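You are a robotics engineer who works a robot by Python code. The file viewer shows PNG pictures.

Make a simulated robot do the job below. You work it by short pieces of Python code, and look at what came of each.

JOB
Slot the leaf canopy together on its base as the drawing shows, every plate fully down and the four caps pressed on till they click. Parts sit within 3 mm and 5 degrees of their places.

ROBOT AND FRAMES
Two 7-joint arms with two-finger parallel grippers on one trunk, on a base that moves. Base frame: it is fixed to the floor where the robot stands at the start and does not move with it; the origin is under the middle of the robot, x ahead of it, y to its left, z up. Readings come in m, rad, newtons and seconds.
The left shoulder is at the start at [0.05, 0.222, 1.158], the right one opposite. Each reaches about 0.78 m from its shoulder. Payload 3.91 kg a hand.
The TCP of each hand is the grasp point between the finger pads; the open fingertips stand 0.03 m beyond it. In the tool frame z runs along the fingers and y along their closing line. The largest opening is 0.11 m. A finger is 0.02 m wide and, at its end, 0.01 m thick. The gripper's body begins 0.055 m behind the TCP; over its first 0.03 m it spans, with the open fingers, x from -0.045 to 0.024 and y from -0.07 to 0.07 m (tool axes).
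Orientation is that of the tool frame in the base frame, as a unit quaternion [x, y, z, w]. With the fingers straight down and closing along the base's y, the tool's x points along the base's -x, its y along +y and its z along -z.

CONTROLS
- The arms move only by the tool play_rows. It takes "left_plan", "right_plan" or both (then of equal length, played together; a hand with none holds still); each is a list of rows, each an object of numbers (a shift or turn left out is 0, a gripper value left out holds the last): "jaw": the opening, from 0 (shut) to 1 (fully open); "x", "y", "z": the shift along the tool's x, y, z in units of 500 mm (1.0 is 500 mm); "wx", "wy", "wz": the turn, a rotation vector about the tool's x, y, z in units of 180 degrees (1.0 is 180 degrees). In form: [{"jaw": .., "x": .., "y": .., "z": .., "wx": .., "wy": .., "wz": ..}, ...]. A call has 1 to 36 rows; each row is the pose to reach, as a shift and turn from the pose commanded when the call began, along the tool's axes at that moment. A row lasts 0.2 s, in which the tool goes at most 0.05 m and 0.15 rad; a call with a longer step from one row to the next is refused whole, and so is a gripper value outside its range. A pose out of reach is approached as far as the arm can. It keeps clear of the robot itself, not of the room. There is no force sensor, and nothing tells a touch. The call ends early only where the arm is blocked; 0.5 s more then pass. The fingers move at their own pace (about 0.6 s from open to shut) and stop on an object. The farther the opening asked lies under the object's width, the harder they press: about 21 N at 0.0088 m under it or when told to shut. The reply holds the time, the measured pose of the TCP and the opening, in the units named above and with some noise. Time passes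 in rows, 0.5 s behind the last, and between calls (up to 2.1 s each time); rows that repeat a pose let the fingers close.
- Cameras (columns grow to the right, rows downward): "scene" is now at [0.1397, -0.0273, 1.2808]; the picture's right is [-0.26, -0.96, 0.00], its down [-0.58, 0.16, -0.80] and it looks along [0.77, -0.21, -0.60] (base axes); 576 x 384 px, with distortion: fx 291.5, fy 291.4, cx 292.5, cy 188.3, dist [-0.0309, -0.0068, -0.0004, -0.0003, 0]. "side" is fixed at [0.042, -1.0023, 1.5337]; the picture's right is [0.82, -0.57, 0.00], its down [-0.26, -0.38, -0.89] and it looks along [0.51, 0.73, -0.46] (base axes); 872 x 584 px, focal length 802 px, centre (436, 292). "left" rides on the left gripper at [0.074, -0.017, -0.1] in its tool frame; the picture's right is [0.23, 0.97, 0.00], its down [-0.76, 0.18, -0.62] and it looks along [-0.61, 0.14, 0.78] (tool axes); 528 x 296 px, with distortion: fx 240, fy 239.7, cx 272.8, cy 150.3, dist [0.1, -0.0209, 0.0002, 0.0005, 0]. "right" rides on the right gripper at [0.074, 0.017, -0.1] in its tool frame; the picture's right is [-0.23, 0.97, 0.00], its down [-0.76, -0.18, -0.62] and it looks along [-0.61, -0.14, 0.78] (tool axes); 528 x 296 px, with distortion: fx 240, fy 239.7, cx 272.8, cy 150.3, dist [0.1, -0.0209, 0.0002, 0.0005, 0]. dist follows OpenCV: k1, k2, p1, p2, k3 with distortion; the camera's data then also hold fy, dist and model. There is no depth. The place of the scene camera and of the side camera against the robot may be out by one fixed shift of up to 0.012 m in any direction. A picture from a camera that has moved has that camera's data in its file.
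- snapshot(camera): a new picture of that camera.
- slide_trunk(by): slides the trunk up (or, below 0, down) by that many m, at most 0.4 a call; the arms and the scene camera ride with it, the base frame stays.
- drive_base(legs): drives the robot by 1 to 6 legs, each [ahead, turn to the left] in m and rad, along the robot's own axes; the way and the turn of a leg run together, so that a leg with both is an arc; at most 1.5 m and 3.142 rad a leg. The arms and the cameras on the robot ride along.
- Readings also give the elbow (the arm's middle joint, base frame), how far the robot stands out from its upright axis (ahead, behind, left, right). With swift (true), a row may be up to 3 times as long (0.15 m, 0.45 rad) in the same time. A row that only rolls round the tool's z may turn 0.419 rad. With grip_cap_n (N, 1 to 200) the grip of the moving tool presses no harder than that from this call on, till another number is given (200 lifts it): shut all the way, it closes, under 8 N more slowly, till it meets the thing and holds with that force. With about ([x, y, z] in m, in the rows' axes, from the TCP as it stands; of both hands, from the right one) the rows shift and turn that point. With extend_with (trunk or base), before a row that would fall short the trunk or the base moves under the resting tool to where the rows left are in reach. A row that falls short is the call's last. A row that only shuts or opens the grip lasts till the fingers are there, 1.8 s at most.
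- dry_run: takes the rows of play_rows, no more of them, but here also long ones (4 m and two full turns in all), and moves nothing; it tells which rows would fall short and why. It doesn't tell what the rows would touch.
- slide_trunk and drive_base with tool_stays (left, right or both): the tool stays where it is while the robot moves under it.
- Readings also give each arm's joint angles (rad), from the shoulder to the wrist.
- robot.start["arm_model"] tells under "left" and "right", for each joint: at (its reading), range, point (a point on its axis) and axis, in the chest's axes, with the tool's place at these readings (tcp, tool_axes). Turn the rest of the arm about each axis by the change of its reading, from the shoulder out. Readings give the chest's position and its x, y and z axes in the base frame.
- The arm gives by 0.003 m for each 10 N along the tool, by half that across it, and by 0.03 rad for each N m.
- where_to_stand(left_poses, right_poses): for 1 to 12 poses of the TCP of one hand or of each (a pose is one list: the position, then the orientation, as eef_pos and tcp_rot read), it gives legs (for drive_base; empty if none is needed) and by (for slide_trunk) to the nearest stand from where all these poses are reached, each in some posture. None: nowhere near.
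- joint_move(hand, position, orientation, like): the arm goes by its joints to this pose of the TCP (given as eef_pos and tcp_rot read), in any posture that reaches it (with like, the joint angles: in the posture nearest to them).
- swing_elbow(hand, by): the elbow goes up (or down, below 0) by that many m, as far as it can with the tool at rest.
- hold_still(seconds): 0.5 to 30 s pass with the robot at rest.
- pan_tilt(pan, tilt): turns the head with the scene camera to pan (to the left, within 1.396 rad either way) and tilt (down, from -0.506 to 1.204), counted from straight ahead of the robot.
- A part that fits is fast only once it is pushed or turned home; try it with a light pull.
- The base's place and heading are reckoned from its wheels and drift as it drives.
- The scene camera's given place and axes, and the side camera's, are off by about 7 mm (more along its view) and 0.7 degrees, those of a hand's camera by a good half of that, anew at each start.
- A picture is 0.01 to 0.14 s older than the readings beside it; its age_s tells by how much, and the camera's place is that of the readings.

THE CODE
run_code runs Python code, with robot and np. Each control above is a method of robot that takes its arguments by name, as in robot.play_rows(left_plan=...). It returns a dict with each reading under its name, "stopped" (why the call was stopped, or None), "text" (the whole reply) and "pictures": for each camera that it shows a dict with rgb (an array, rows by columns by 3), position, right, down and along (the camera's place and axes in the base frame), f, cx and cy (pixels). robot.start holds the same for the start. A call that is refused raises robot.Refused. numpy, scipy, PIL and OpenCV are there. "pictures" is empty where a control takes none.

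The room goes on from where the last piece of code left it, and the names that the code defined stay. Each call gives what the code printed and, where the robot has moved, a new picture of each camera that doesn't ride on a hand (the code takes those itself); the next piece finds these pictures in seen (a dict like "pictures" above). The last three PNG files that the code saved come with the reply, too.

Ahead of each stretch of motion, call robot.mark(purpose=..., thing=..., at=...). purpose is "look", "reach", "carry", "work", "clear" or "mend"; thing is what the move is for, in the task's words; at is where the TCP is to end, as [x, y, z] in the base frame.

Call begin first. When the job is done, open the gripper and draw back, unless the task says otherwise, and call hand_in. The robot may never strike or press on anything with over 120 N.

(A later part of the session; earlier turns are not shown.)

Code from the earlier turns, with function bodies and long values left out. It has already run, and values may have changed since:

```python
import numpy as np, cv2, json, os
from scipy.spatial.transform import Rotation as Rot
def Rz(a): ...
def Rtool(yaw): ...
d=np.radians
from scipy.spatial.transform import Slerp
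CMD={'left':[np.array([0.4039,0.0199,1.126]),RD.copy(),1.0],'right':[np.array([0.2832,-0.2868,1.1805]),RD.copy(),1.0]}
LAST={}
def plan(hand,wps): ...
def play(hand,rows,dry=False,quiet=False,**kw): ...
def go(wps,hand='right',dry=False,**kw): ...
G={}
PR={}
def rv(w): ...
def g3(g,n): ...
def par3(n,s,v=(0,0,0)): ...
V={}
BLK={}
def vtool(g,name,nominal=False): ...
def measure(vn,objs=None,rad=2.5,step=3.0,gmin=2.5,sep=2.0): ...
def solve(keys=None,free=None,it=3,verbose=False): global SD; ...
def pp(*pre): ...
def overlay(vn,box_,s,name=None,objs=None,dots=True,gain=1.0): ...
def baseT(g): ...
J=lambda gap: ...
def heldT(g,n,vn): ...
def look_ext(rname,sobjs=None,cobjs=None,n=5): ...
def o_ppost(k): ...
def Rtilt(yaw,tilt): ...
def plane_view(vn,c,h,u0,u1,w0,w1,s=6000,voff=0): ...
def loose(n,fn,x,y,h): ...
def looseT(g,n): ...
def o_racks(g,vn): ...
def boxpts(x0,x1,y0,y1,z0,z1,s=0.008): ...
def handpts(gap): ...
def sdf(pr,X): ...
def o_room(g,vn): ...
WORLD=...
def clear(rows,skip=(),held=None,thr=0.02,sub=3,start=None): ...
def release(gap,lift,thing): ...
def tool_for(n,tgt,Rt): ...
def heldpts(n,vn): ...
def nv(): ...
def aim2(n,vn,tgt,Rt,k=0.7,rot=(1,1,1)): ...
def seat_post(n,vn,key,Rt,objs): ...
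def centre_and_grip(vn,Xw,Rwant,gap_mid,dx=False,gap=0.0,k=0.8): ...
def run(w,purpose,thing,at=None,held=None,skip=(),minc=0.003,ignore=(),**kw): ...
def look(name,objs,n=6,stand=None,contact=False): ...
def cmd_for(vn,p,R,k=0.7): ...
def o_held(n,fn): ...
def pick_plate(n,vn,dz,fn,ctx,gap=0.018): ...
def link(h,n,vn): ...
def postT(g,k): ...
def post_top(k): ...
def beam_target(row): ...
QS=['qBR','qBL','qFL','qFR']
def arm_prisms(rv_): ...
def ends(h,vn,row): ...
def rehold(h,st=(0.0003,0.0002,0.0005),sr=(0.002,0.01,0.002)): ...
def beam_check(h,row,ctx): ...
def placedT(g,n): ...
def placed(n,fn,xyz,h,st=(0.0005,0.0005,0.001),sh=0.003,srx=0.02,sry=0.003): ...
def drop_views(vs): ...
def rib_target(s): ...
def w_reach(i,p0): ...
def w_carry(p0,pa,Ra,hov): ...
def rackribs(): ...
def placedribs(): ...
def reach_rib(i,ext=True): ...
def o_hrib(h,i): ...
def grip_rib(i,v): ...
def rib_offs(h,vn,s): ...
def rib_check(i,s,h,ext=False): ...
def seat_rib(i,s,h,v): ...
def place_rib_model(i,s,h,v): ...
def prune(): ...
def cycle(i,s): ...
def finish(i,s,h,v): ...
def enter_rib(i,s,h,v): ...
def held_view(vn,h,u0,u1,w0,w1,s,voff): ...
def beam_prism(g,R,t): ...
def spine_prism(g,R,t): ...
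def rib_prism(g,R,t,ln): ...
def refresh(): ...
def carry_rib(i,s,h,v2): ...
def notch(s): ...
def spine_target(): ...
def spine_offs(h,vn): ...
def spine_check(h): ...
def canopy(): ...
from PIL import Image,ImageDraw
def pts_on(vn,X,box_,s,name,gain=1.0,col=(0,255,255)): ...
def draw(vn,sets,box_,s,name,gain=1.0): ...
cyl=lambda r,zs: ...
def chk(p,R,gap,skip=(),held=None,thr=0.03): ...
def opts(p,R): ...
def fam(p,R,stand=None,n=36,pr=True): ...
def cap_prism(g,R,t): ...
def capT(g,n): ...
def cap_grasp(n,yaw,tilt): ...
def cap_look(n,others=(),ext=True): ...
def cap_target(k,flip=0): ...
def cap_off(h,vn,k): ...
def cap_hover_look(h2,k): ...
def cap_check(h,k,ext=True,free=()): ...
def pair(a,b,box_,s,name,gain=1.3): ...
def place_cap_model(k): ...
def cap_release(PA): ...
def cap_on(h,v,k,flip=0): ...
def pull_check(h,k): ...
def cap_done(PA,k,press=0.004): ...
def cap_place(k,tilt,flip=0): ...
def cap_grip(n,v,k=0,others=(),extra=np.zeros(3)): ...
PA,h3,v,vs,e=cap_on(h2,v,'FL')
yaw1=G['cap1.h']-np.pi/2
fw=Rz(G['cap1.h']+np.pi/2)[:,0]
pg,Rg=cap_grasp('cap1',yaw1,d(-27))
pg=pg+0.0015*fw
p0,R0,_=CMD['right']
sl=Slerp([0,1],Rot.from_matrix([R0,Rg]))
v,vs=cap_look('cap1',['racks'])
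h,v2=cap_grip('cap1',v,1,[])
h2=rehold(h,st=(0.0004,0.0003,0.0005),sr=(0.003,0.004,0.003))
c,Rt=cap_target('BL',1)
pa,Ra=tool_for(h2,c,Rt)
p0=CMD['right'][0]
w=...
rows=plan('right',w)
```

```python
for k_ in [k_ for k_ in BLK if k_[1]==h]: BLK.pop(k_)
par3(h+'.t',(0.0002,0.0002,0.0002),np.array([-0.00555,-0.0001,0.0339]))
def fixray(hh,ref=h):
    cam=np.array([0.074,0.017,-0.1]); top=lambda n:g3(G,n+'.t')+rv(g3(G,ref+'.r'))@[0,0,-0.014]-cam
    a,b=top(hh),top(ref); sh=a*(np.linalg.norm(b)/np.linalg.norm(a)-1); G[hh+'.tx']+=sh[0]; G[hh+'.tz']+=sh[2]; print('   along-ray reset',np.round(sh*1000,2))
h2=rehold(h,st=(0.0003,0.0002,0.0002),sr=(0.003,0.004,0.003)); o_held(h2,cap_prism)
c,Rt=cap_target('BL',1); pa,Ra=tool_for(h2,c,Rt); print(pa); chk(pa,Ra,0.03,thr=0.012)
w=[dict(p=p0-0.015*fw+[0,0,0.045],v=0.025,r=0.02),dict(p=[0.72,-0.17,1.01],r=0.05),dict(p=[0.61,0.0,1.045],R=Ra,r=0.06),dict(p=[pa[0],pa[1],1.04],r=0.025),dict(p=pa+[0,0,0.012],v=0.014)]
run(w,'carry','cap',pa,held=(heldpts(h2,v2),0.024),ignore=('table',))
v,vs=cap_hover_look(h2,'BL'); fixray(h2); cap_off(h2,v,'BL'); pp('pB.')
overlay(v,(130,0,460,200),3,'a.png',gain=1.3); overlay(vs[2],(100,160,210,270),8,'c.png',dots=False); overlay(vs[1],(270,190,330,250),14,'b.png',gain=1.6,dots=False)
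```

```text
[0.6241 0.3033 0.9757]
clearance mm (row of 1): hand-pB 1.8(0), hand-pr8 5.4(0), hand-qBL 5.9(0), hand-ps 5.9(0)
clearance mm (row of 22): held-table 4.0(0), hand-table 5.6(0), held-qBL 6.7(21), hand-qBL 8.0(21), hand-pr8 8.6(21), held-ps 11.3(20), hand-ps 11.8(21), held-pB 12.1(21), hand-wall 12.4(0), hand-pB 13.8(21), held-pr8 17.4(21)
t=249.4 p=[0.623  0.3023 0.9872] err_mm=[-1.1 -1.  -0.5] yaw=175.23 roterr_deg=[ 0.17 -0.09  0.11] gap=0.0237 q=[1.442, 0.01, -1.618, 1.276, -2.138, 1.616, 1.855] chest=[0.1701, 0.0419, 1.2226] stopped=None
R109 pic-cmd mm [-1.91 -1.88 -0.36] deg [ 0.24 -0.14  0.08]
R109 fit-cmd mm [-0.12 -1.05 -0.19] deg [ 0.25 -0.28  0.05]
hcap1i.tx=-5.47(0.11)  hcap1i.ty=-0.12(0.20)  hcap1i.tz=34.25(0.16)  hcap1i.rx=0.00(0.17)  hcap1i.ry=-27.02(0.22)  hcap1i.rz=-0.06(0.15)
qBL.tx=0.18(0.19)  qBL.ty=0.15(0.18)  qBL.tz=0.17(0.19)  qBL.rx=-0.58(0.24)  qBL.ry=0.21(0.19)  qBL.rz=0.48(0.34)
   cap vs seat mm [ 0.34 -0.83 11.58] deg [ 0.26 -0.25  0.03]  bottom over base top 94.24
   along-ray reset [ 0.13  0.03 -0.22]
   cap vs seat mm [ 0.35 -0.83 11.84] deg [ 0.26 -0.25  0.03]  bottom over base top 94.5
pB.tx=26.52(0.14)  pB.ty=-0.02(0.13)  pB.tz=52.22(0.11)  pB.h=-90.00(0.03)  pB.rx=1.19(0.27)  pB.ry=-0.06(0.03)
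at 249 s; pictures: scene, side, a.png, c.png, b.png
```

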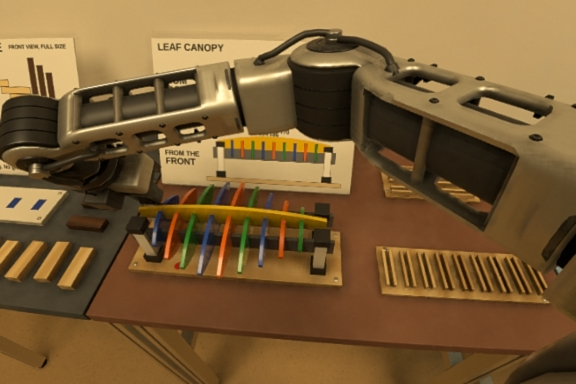

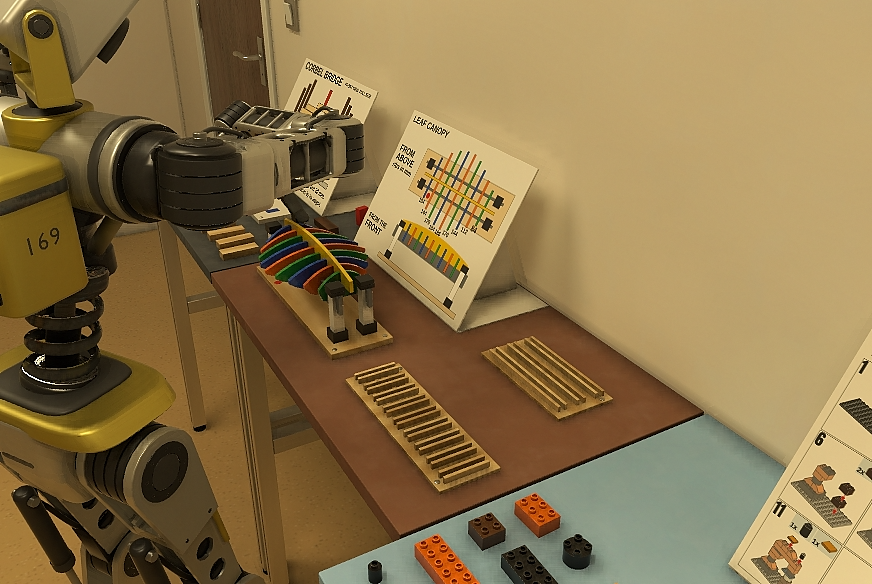

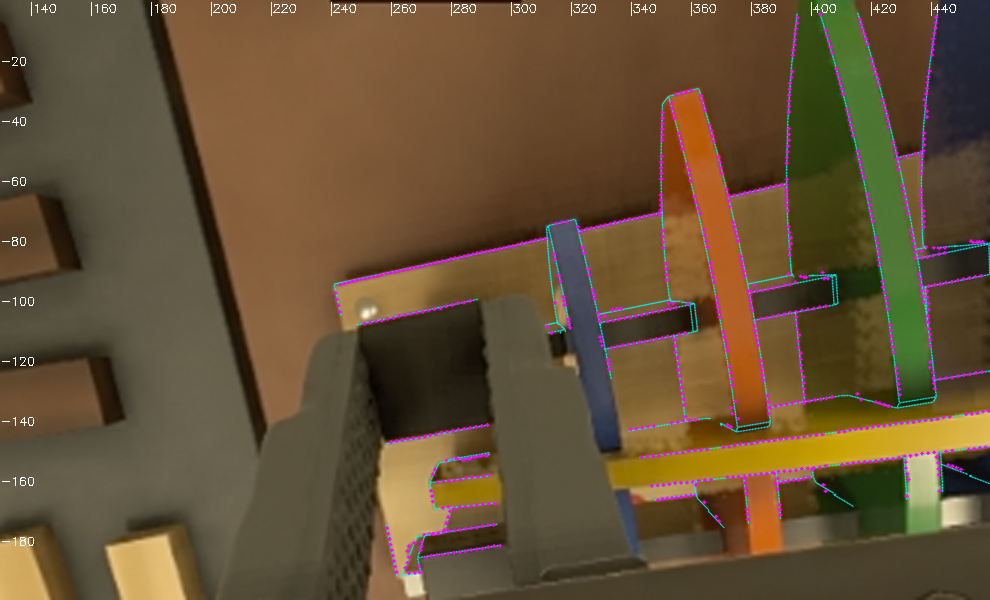

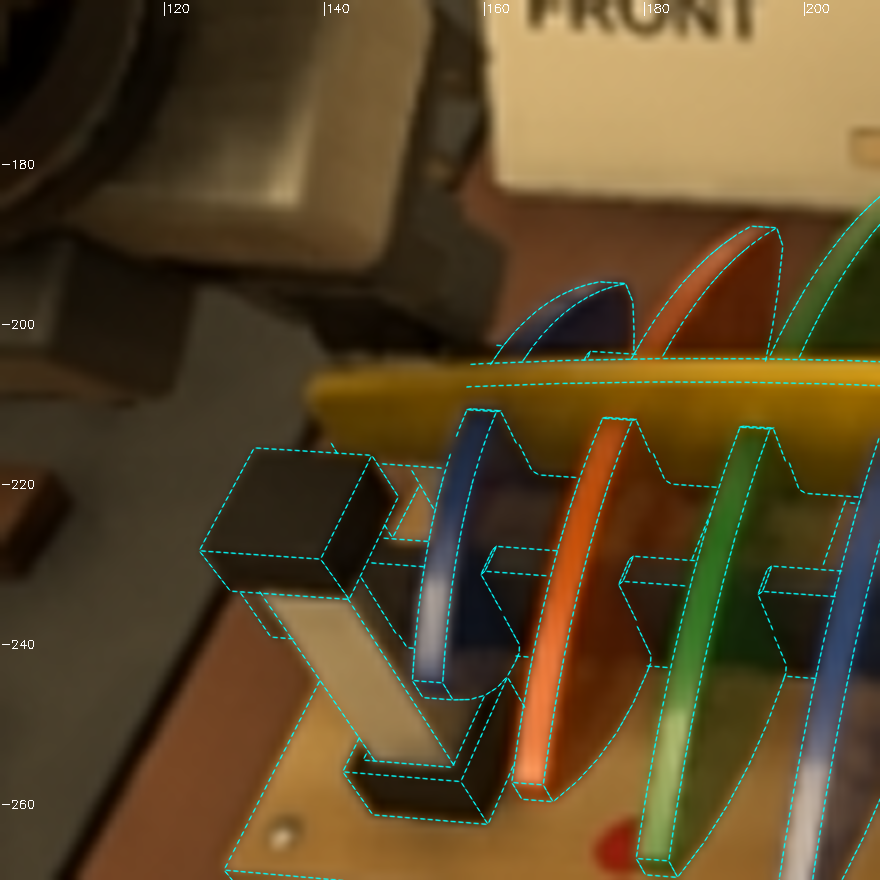

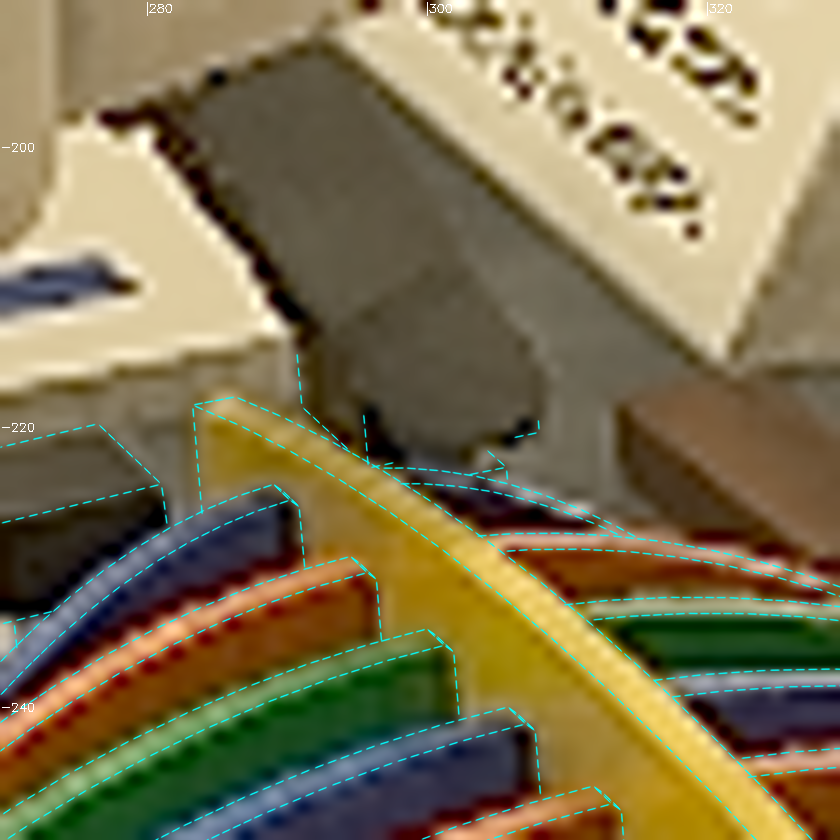

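```python
Rb,tb=baseT(G); inb=lambda X:np.round(Rb.T@(X-tb)*1000,2)
print('post top now',inb(post_top('BL')))
R,t=placedT(G,'pB'); print('beam top at post',inb(t+R@[-0.144,0,0.03]))
R,t=heldT(G,h2,v); print('cap',inb(t))
print([(k,len(B['sig'])) for k,B in BLK.items() if k[1]=='qBL'])
overlay('C107',(130,185,180,225),20,'a.png',gain=1.2); overlay('S107',(275,205,315,240),22,'b.png',gain=1.2)
sv={n:(G[n],PR[n]) for n in G if n.startswith('qBL.')}
for ks in(['C107'],['C107','S107']):
    par3('qBL.t',(0.0002,0.0002,0.0003),(0,0,0.0007)); par3('qBL.r',(0.012,0.012,0.005),(0,0,0))
    for rad in(2,1.5):
        for x in ks: measure(x,objs=['qBL'],rad=rad,step=1.0)
        solve([k for k in BLK if k[0] in ks and k[1]=='qBL'],free=lambda m:m.startswith('qBL.'),it=2)
    print(ks,inb(post_top('BL'))); pp('qBL.')
for n,(a,b) in sv.items(): G[n]=a; PR[n]=b
```

```text
post top now [ 26.48 144.96  88.66]
beam top at post [ 25.89 144.02  82.05]
cap [ 26.84 144.13  94.5 ]
[(('C107', 'qBL'), 25), (('C109', 'qBL'), 4)]
['C107'] [ 26.08 144.54  89.16]
qBL.tx=-0.04(0.19)  qBL.ty=0.03(0.19)  qBL.tz=0.67(0.29)  qBL.rx=-0.39(0.29)  qBL.ry=0.08(0.21)  qBL.rz=-0.03(0.28)
['C107', 'S107'] [ 26.08 144.54  89.16]
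qBL.tx=-0.04(0.19)  qBL.ty=0.03(0.19)  qBL.tz=0.67(0.29)  qBL.rx=-0.39(0.29)  qBL.ry=0.08(0.21)  qBL.rz=-0.03(0.28)
at 249 s; pictures: a.png, b.png
```

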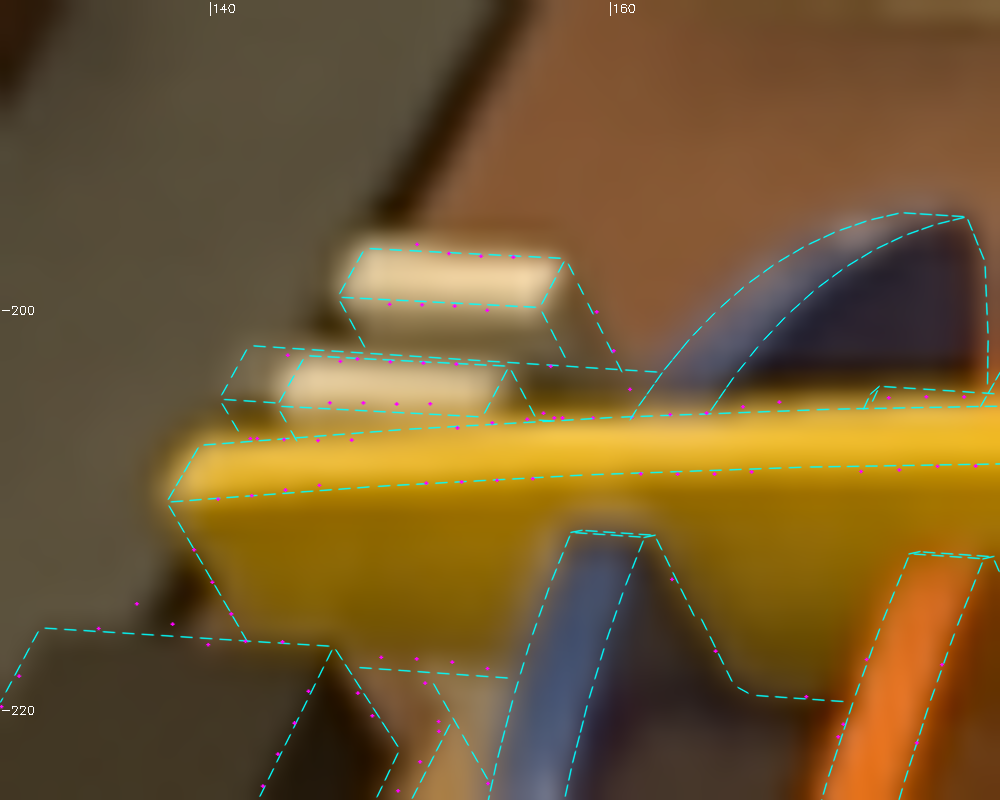

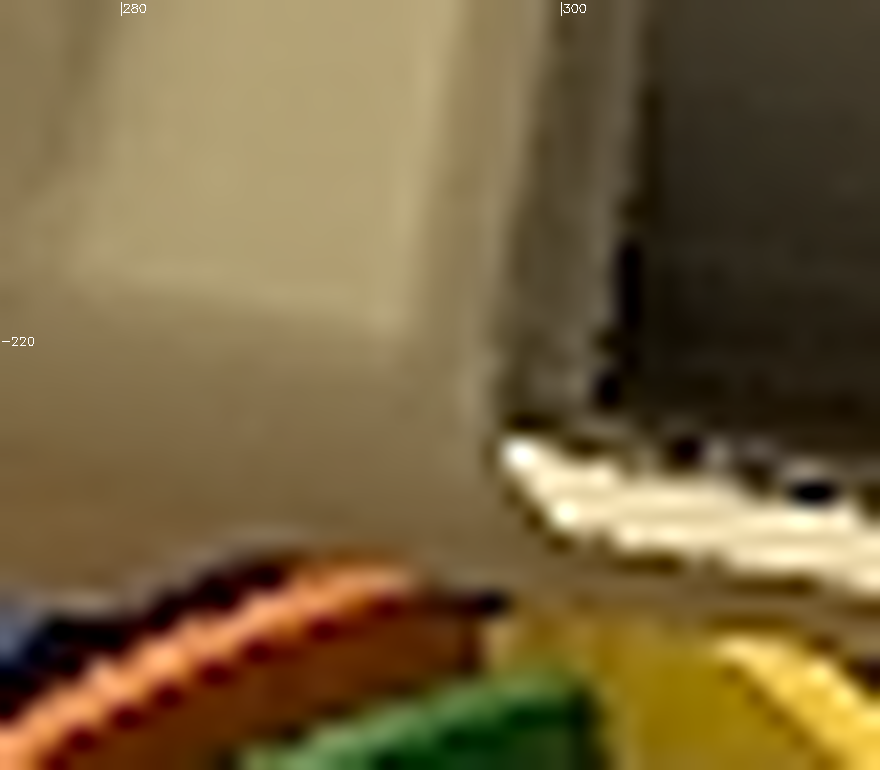

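```python
par3('qBL.t',(0.0002,0.0002,0.0003),(0,0,0.0008)); par3('qBL.r',(0.006,0.006,0.005),(d(-0.2),0,0)); cap_off(h2,v,'BL')
PA,h3,v,vs,e=cap_on(h2,v,'BL',1); fixray(h3); e=cap_off(h3,v,'BL')
overlay(v,(190,40,390,190),5,'a.png',gain=1.5,dots=False)
assert e[0][2]<0.002 and np.abs(e[0][:2]).max()<0.002,'not on'
go([dict(p=PA+[0,0,-0.008],v=0.004)])
h4,v,vs,e=cap_check(h3,'BL'); fixray(h4); cap_off(h4,v,'BL'); drop_views(vs); vprev,vsprev=v,vs
overlay(v,(190,40,390,190),5,'b.png',gain=1.5,dots=False); overlay(vs[1],(270,190,330,250),14,'c.png',gain=1.6,dots=False)
```

```text
cap vs seat mm [ 0.86 -0.08 11.21] deg [ 0.26 -0.25  0.5 ]  bottom over base top 94.5
t=250.7 p=[0.6235 0.3034 0.9773] err_mm=[ 0.1 -0.2  2.8] yaw=174.98 roterr_deg=[ 0.06 -0.23  0.17] gap=0.0237 q=[1.424, -0.002, -1.628, 1.25, -2.145, 1.606, 1.855] chest=[0.1697, 0.0417, 1.2227] stopped=None
R110 pic-cmd mm [-1.32  0.1   2.84] deg [ 0.08 -0.24  0.09]
R110 fit-cmd mm [ 0.08 -0.77  2.65] deg [ 0.14 -0.29  0.06]
hcap1ii.tx=-5.51(0.20)  hcap1ii.ty=-0.10(0.20)  hcap1ii.tz=34.55(0.26)  hcap1ii.rx=0.00(0.22)  hcap1ii.ry=-26.66(0.59)  hcap1ii.rz=-0.12(0.19)
   cap vs seat mm [0.26 0.17 0.29] deg [-0.12 -0.39  0.07]  bottom over base top 83.58
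   along-ray reset [ 0.27  0.06 -0.45]
   cap vs seat mm [0.3  0.17 0.82] deg [-0.12 -0.39  0.07]  bottom over base top 84.11
t=251.4 p=[0.6213 0.3025 0.9765] err_mm=[-2.1 -1.1  8. ] yaw=174.88 roterr_deg=[-0.04 -0.56  0.04] gap=0.0237 q=[1.422, -0.007, -1.63, 1.246, -2.15, 1.606, 1.857] chest=[0.1697, 0.0422, 1.2217] stopped=None
R111 pic-cmd mm [-0.08  0.47  7.59] deg [ 0.06 -0.66 -0.02]
R111 fit-cmd mm [-0.25 -0.62  8.57] deg [ 0.1  -0.58 -0.05]
hcap1iii.tx=-5.48(0.14)  hcap1iii.ty=-0.10(0.20)  hcap1iii.tz=34.52(0.26)  hcap1iii.rx=0.01(0.22)  hcap1iii.ry=-26.61(0.25)  hcap1iii.rz=-0.24(0.18)
   cap vs seat mm [0.1  0.26 0.31] deg [-0.16 -0.72  0.07]  bottom over base top 83.6
   along-ray reset [ 0.25  0.06 -0.42]
   cap vs seat mm [0.13 0.26 0.8 ] deg [-0.16 -0.72  0.07]  bottom over base top 84.09
at 251 s; pictures: scene, side, a.png, b.png, c.png
```

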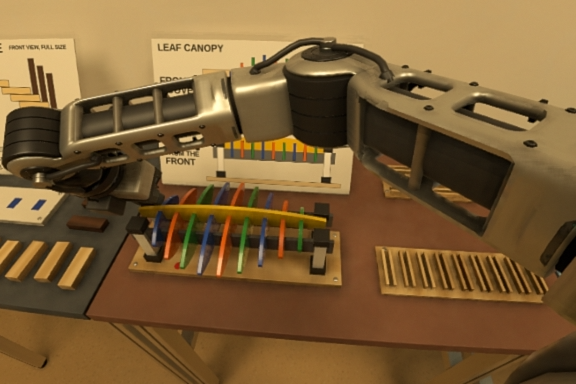

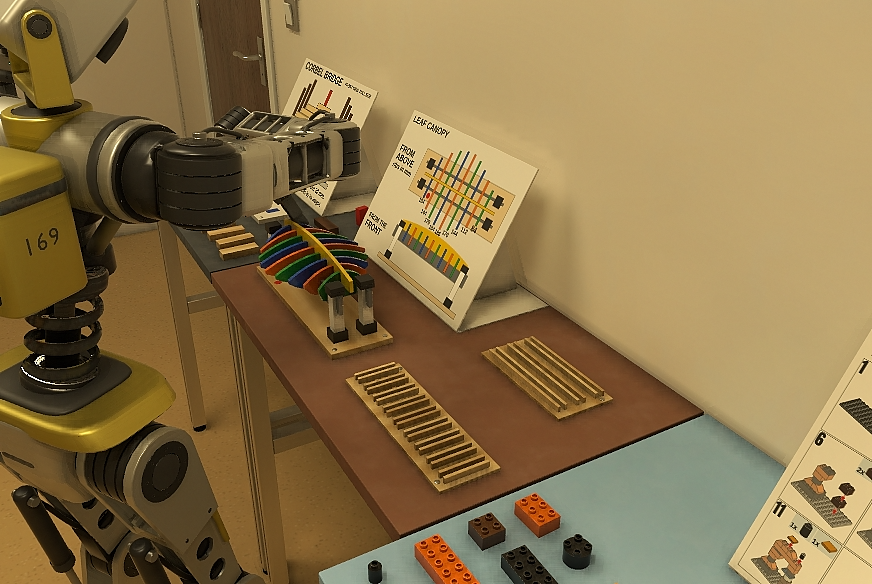

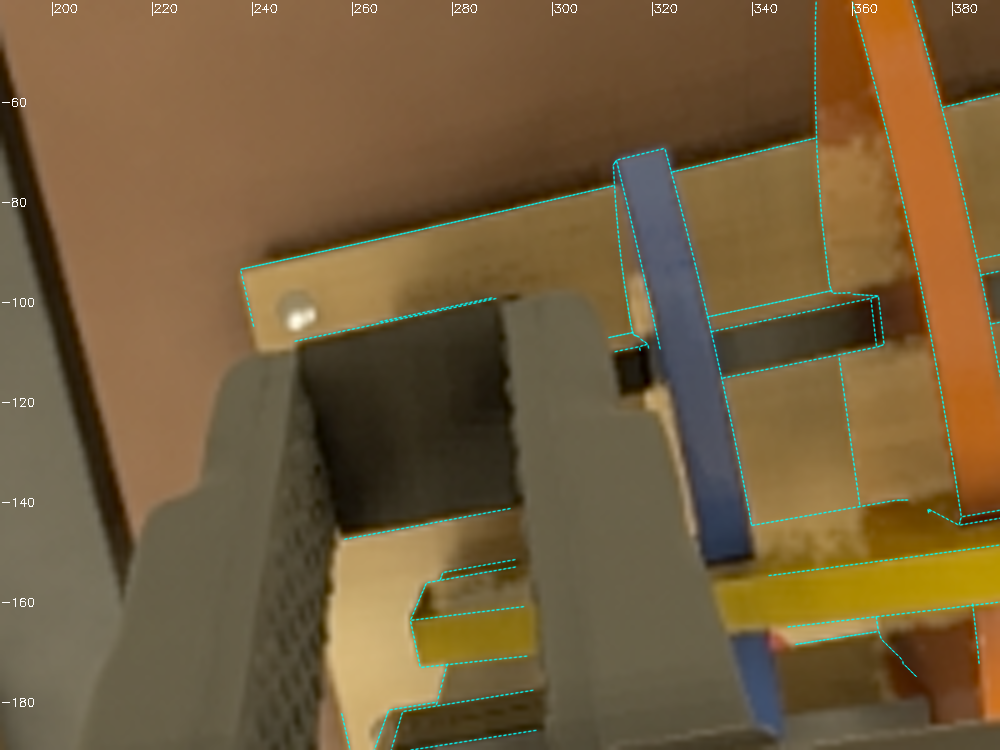

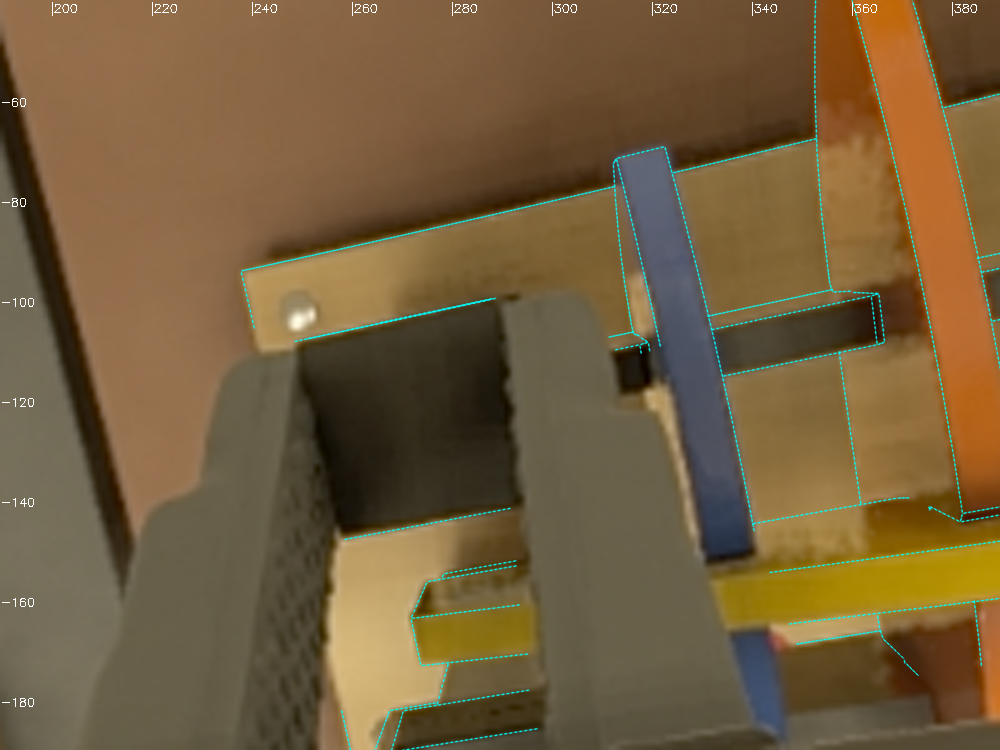

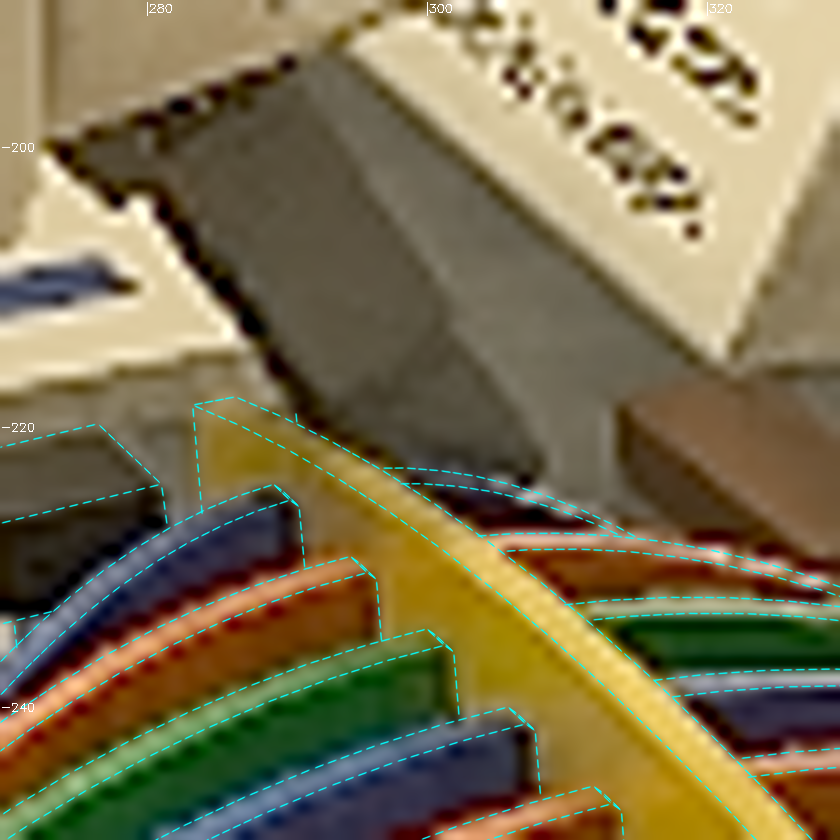

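```python
go([dict(p=PA+[0,0,0.0034],v=0.005)])
h5,v,vs,e=pull_check(h4,'BL')
pair(vsprev[1],vs[1],(270,190,350,280),6,'b.png'); pair(vprev,v,(220,20,380,190),3,'c.png')
```

```text
t=252.7 p=[0.6229 0.3023 0.9787] err_mm=[-0.5 -1.3 -1.2] yaw=174.99 roterr_deg=[0.07 0.13 0.17] gap=0.0237 q=[1.428, 0.002, -1.623, 1.257, -2.14, 1.611, 1.855] chest=[0.171, 0.0416, 1.2218] stopped=None
R112 pic-cmd mm [-0.04 -1.17 -0.97] deg [0.14 0.   0.08]
R112 fit-cmd mm [ 0.14 -0.89 -1.65] deg [ 0.19 -0.03  0.34]
hcap1iiii.tx=-5.35(0.14)  hcap1iiii.ty=-0.10(0.20)  hcap1iiii.tz=34.39(0.26)  hcap1iiii.rx=0.04(0.22)  hcap1iiii.ry=-26.54(0.26)  hcap1iiii.rz=-0.46(0.18)
   cap vs seat mm [0.27 0.12 1.56] deg [-0.13 -0.24  0.69]  bottom over base top 84.85
   cap vs seat mm [ 0.38 -0.05  2.03] deg [-0.27 -0.24  0.52]  bottom over base top 85.31
   beam end rose 1.35 ribs right to left [ 0.24 -0.02  0.32  0.56  0.92  1.08  1.3   1.39  1.15]
at 253 s; pictures: scene, side, b.png, c.png
```

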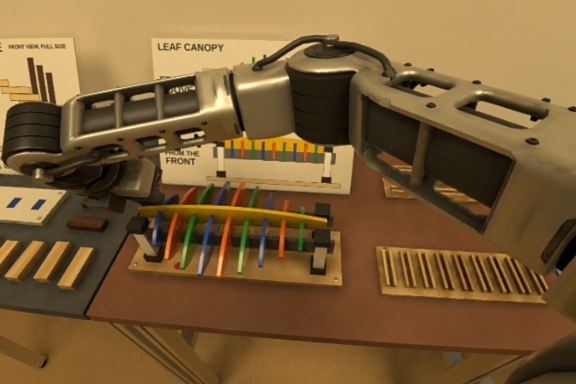

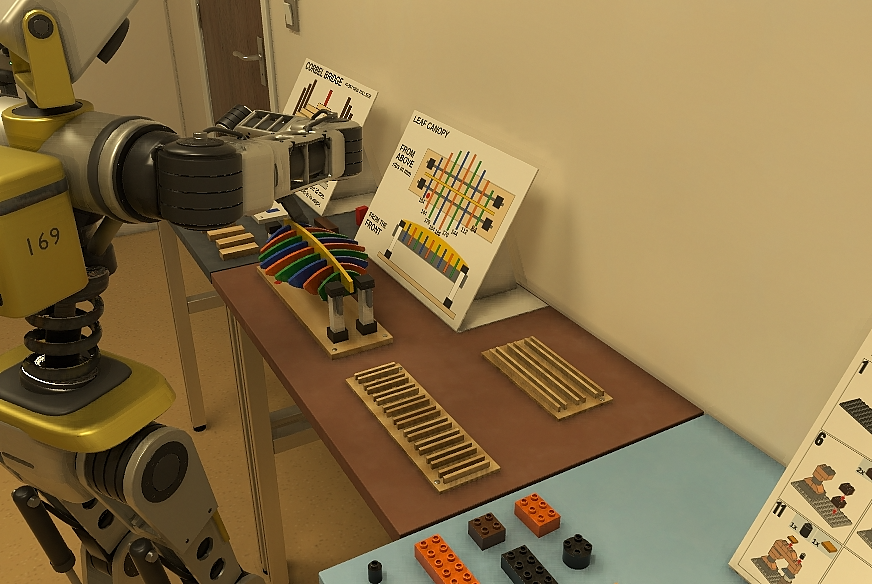

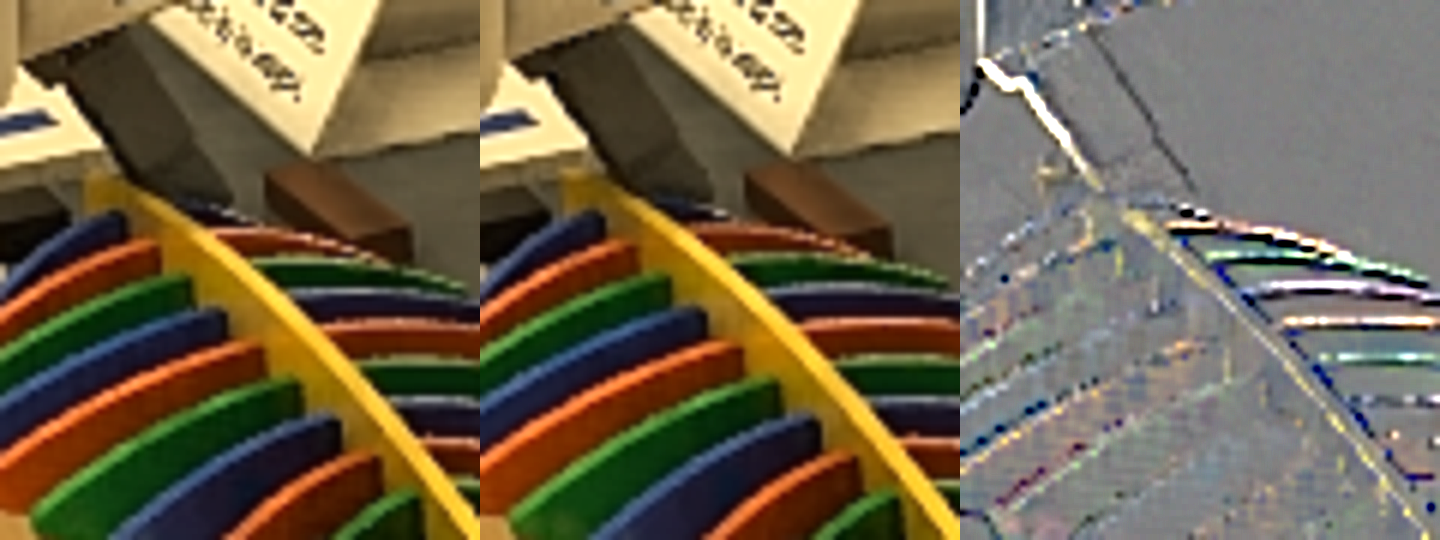

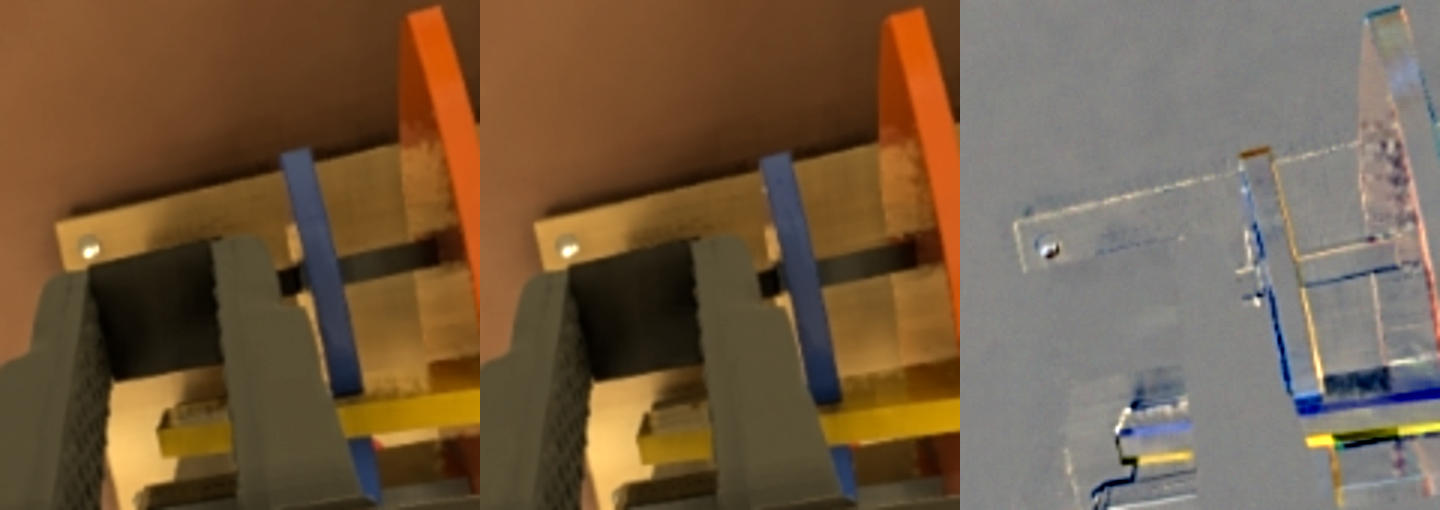

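```python
cap_done(PA,'BL',press=0.005)
p0,R0,_=CMD['right']; pe=np.array([0.60,-0.17,1.10]); Re=Rtool(d(-175))
w=[dict(p=p0+[0,0,0.085],v=0.03,r=0.035),dict(p=pe,R=Re,jaw=1.0)]
run(w,'clear','leaf canopy',minc=0.0015)
v=nv(); look(v,['racks']); vs=look_ext(v,canopy(),canopy())
fr=['pF','pB','ps']+placedribs()+QS+[c for c in WORLD if c.startswith('pc')]
for n in fr:
    if n.startswith('q'): continue
    PR[n+'.tz']=(G[n+'.tz'],0.002)
    if n in('pF','pB','ps'): PR[n+'.ry']=(G[n+'.ry'],0.01)
for rad in (2.5,2.0,1.5):
    for x in vs: measure(x,rad=rad,step=1.5)
    solve([k_ for k_ in BLK if k_[0] in vs],free=lambda m:m.split('.')[0] in vs+fr,it=2)
for n in fr: pp(n+'.')
overlay(vs[0],(245,205,405,365),6,'a.png',dots=False); overlay(vs[1],(110,170,350,290),4.5,'b.png',dots=False)
Image.fromarray(np.clip(V[vs[1]]['im'],0,255).astype(np.uint8)).crop((110,30,380,290)).resize((1080,1040),Image.BICUBIC).save('c.png')
```

```text
t=253.7 p=[0.623  0.3029 0.9769] err_mm=[-0.4 -0.7  5.4] yaw=175.01 roterr_deg=[-0.06 -0.23  0.15] gap=0.0237 q=[1.422, -0.005, -1.628, 1.244, -2.147, 1.606, 1.854] chest=[0.1702, 0.0417, 1.2217] stopped=None
t=254.6 p=[0.6233 0.3031 0.9763] err_mm=[-0.1 -0.5  0.3] yaw=175.05 roterr_deg=[-0.15  0.14  0.12] gap=0.0299 q=[1.422, -0.003, -1.625, 1.244, -2.14, 1.606, 1.852] chest=[0.1707, 0.0433, 1.2218] stopped=None
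clearance mm (row of 15): hand-pcBL 2.0(0), hand-qBL 5.3(0), hand-pr8 6.0(0), hand-pB 7.2(0), hand-ps 7.3(0)
t=258.1 p=[ 0.5986 -0.1719  1.1001] err_mm=[-1.4 -1.9  0.1] yaw=-174.84 roterr_deg=[0.22 0.12 0.16] gap=0.11 q=[1.534, 1.716, -1.26, 2.244, -1.391, 1.78, 0.949] chest=[0.1716, 0.0431, 1.2193] stopped=None
R113 pic-cmd mm [-2.2  -2.4  -0.49] deg [ 0.11 -0.01  0.1 ]
pF.tx=-25.56(0.23)  pF.ty=-0.15(0.20)  pF.tz=52.69(0.38)  pF.h=-89.98(0.08)  pF.rx=0.72(0.25)  pF.ry=-0.09(0.14)
pB.tx=26.69(0.36)  pB.ty=-0.04(0.22)  pB.tz=50.34(0.58)  pB.h=-89.83(0.12)  pB.rx=1.32(0.39)  pB.ry=-0.57(0.22)
ps.tx=-0.23(0.23)  ps.ty=-0.46(0.23)  ps.tz=80.91(0.34)  ps.h=-89.85(0.08)  ps.rx=-0.15(0.34)  ps.ry=0.14(0.11)
pr8.tx=0.24(0.49)  pr8.ty=112.06(0.37)  pr8.tz=56.50(1.36)  pr8.h=0.39(0.43)  pr8.rx=0.40(0.80)  pr8.ry=0.00(0.34)
pr7.tx=0.06(0.39)  pr7.ty=84.13(0.31)  pr7.tz=56.73(0.68)  pr7.h=0.31(0.18)  pr7.rx=0.38(0.34)  pr7.ry=-0.09(0.30)
pr6.tx=0.16(0.39)  pr6.ty=56.00(0.29)  pr6.tz=56.85(0.71)  pr6.h=0.42(0.15)  pr6.rx=0.09(0.30)  pr6.ry=-0.01(0.30)
pr5.tx=0.19(0.27)  pr5.ty=28.10(0.21)  pr5.tz=56.56(0.45)  pr5.h=0.22(0.13)  pr5.rx=0.15(0.27)  pr5.ry=-0.06(0.29)
pr4.tx=0.13(0.28)  pr4.ty=0.14(0.20)  pr4.tz=56.64(0.42)  pr4.h=0.33(0.13)  pr4.rx=0.27(0.27)  pr4.ry=-0.14(0.29)
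pr3.tx=0.14(0.25)  pr3.ty=-28.08(0.18)  pr3.tz=56.48(0.38)  pr3.h=0.53(0.14)  pr3.rx=-0.18(0.29)  pr3.ry=0.08(0.30)
pr2.tx=0.23(0.25)  pr2.ty=-55.67(0.23)  pr2.tz=56.43(0.33)  pr2.h=0.47(0.17)  pr2.rx=0.37(0.41)  pr2.ry=0.07(0.30)
pr1.tx=-0.18(0.27)  pr1.ty=-83.73(0.33)  pr1.tz=56.16(0.43)  pr1.h=0.32(0.35)  pr1.rx=0.52(0.59)  pr1.ry=0.02(0.33)
pr0.tx=0.98(0.40)  pr0.ty=-111.35(0.39)  pr0.tz=56.38(0.30)  pr0.h=0.68(0.45)  pr0.rx=0.53(0.86)  pr0.ry=-0.11(0.31)
qBR.tx=0.23(0.15)  qBR.ty=0.63(0.18)  qBR.tz=0.96(0.20)  qBR.rx=0.50(0.21)  qBR.ry=-0.43(0.17)  qBR.rz=-0.76(0.30)
qBL.tx=0.05(0.19)  qBL.ty=-0.05(0.19)  qBL.tz=0.80(0.20)  qBL.rx=-0.13(0.30)  qBL.ry=0.13(0.38)  qBL.rz=0.01(0.34)
qFL.tx=0.30(0.18)  qFL.ty=-0.31(0.18)  qFL.tz=0.99(0.20)  qFL.rx=-0.15(0.29)  qFL.ry=-0.16(0.31)  qFL.rz=0.62(0.31)
qFR.tx=0.26(0.14)  qFR.ty=0.09(0.14)  qFR.tz=0.80(0.20)  qFR.rx=0.03(0.17)  qFR.ry=-0.19(0.16)  qFR.rz=-0.25(0.28)
pcFR.tx=-25.86(0.17)  pcFR.ty=-143.98(0.16)  pcFR.tz=83.48(0.14)  pcFR.h=0.11(0.58)  pcFR.rx=0.12(0.52)  pcFR.ry=-0.11(0.58)
pcBR.tx=26.00(0.21)  pcBR.ty=-144.13(0.18)  pcBR.tz=83.16(0.20)  pcBR.h=-1.06(0.63)  pcBR.rx=-0.64(0.71)  pcBR.ry=0.16(0.62)
pcFL.tx=-25.83(0.36)  pcFL.ty=143.64(0.37)  pcFL.tz=83.37(0.53)  pcFL.h=-0.18(0.76)  pcFL.rx=-0.72(0.68)  pcFL.ry=-0.52(0.75)
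pcBL.tx=26.13(0.40)  pcBL.ty=144.09(0.35)  pcBL.tz=82.90(0.51)  pcBL.h=0.28(0.94)  pcBL.rx=-0.87(0.79)  pcBL.ry=0.00(0.76)
at 258 s; pictures: scene, side, a.png, b.png, c.png
```

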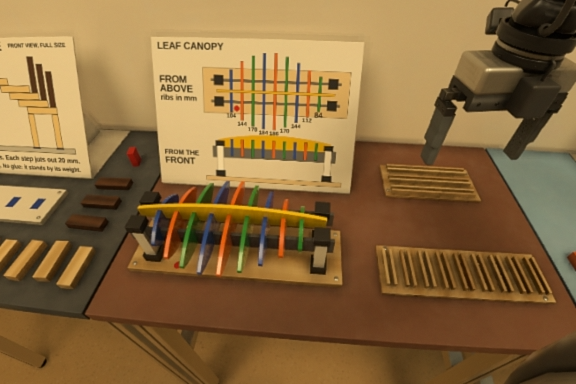

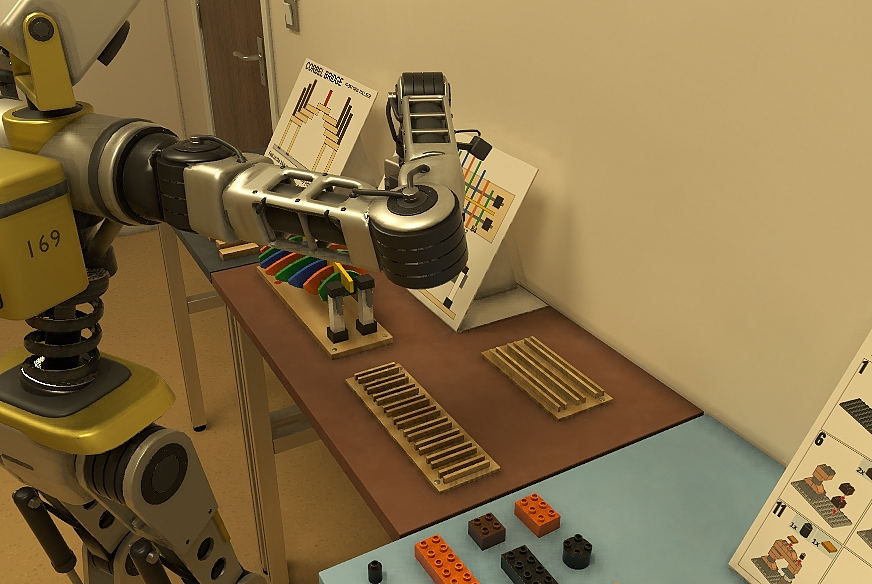

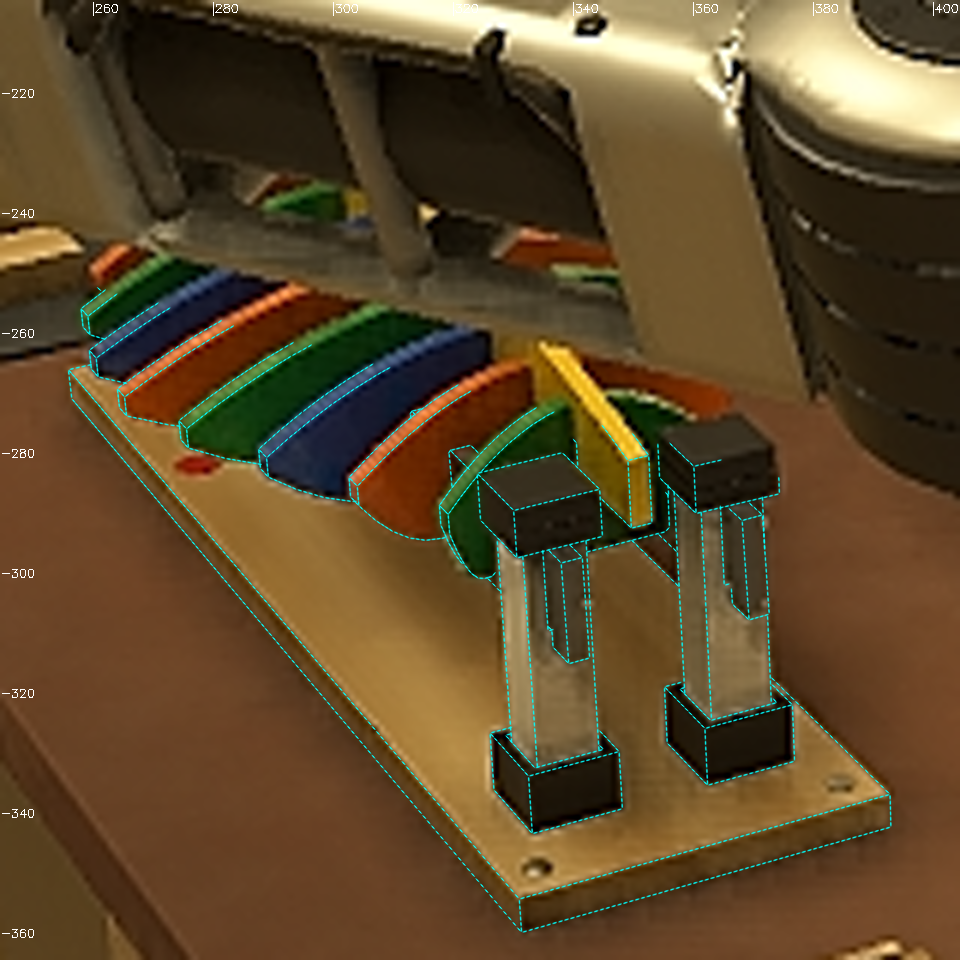

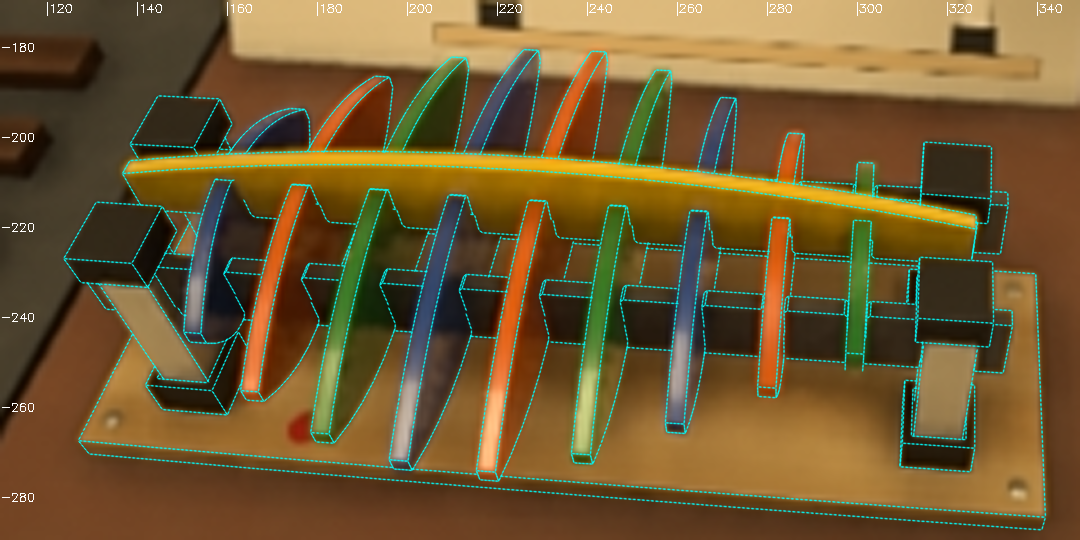

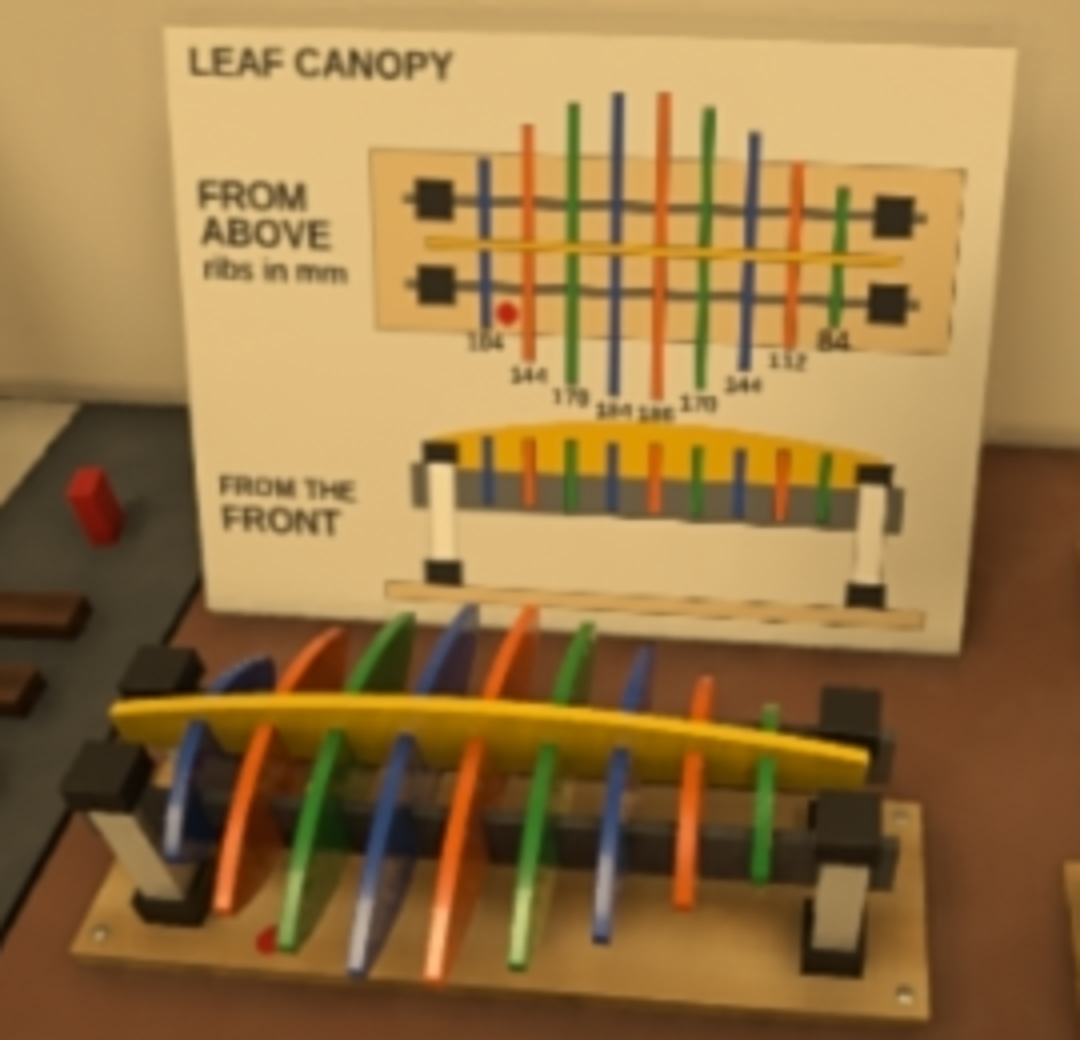

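Request:
hand_in()

```text
Handed in.
```

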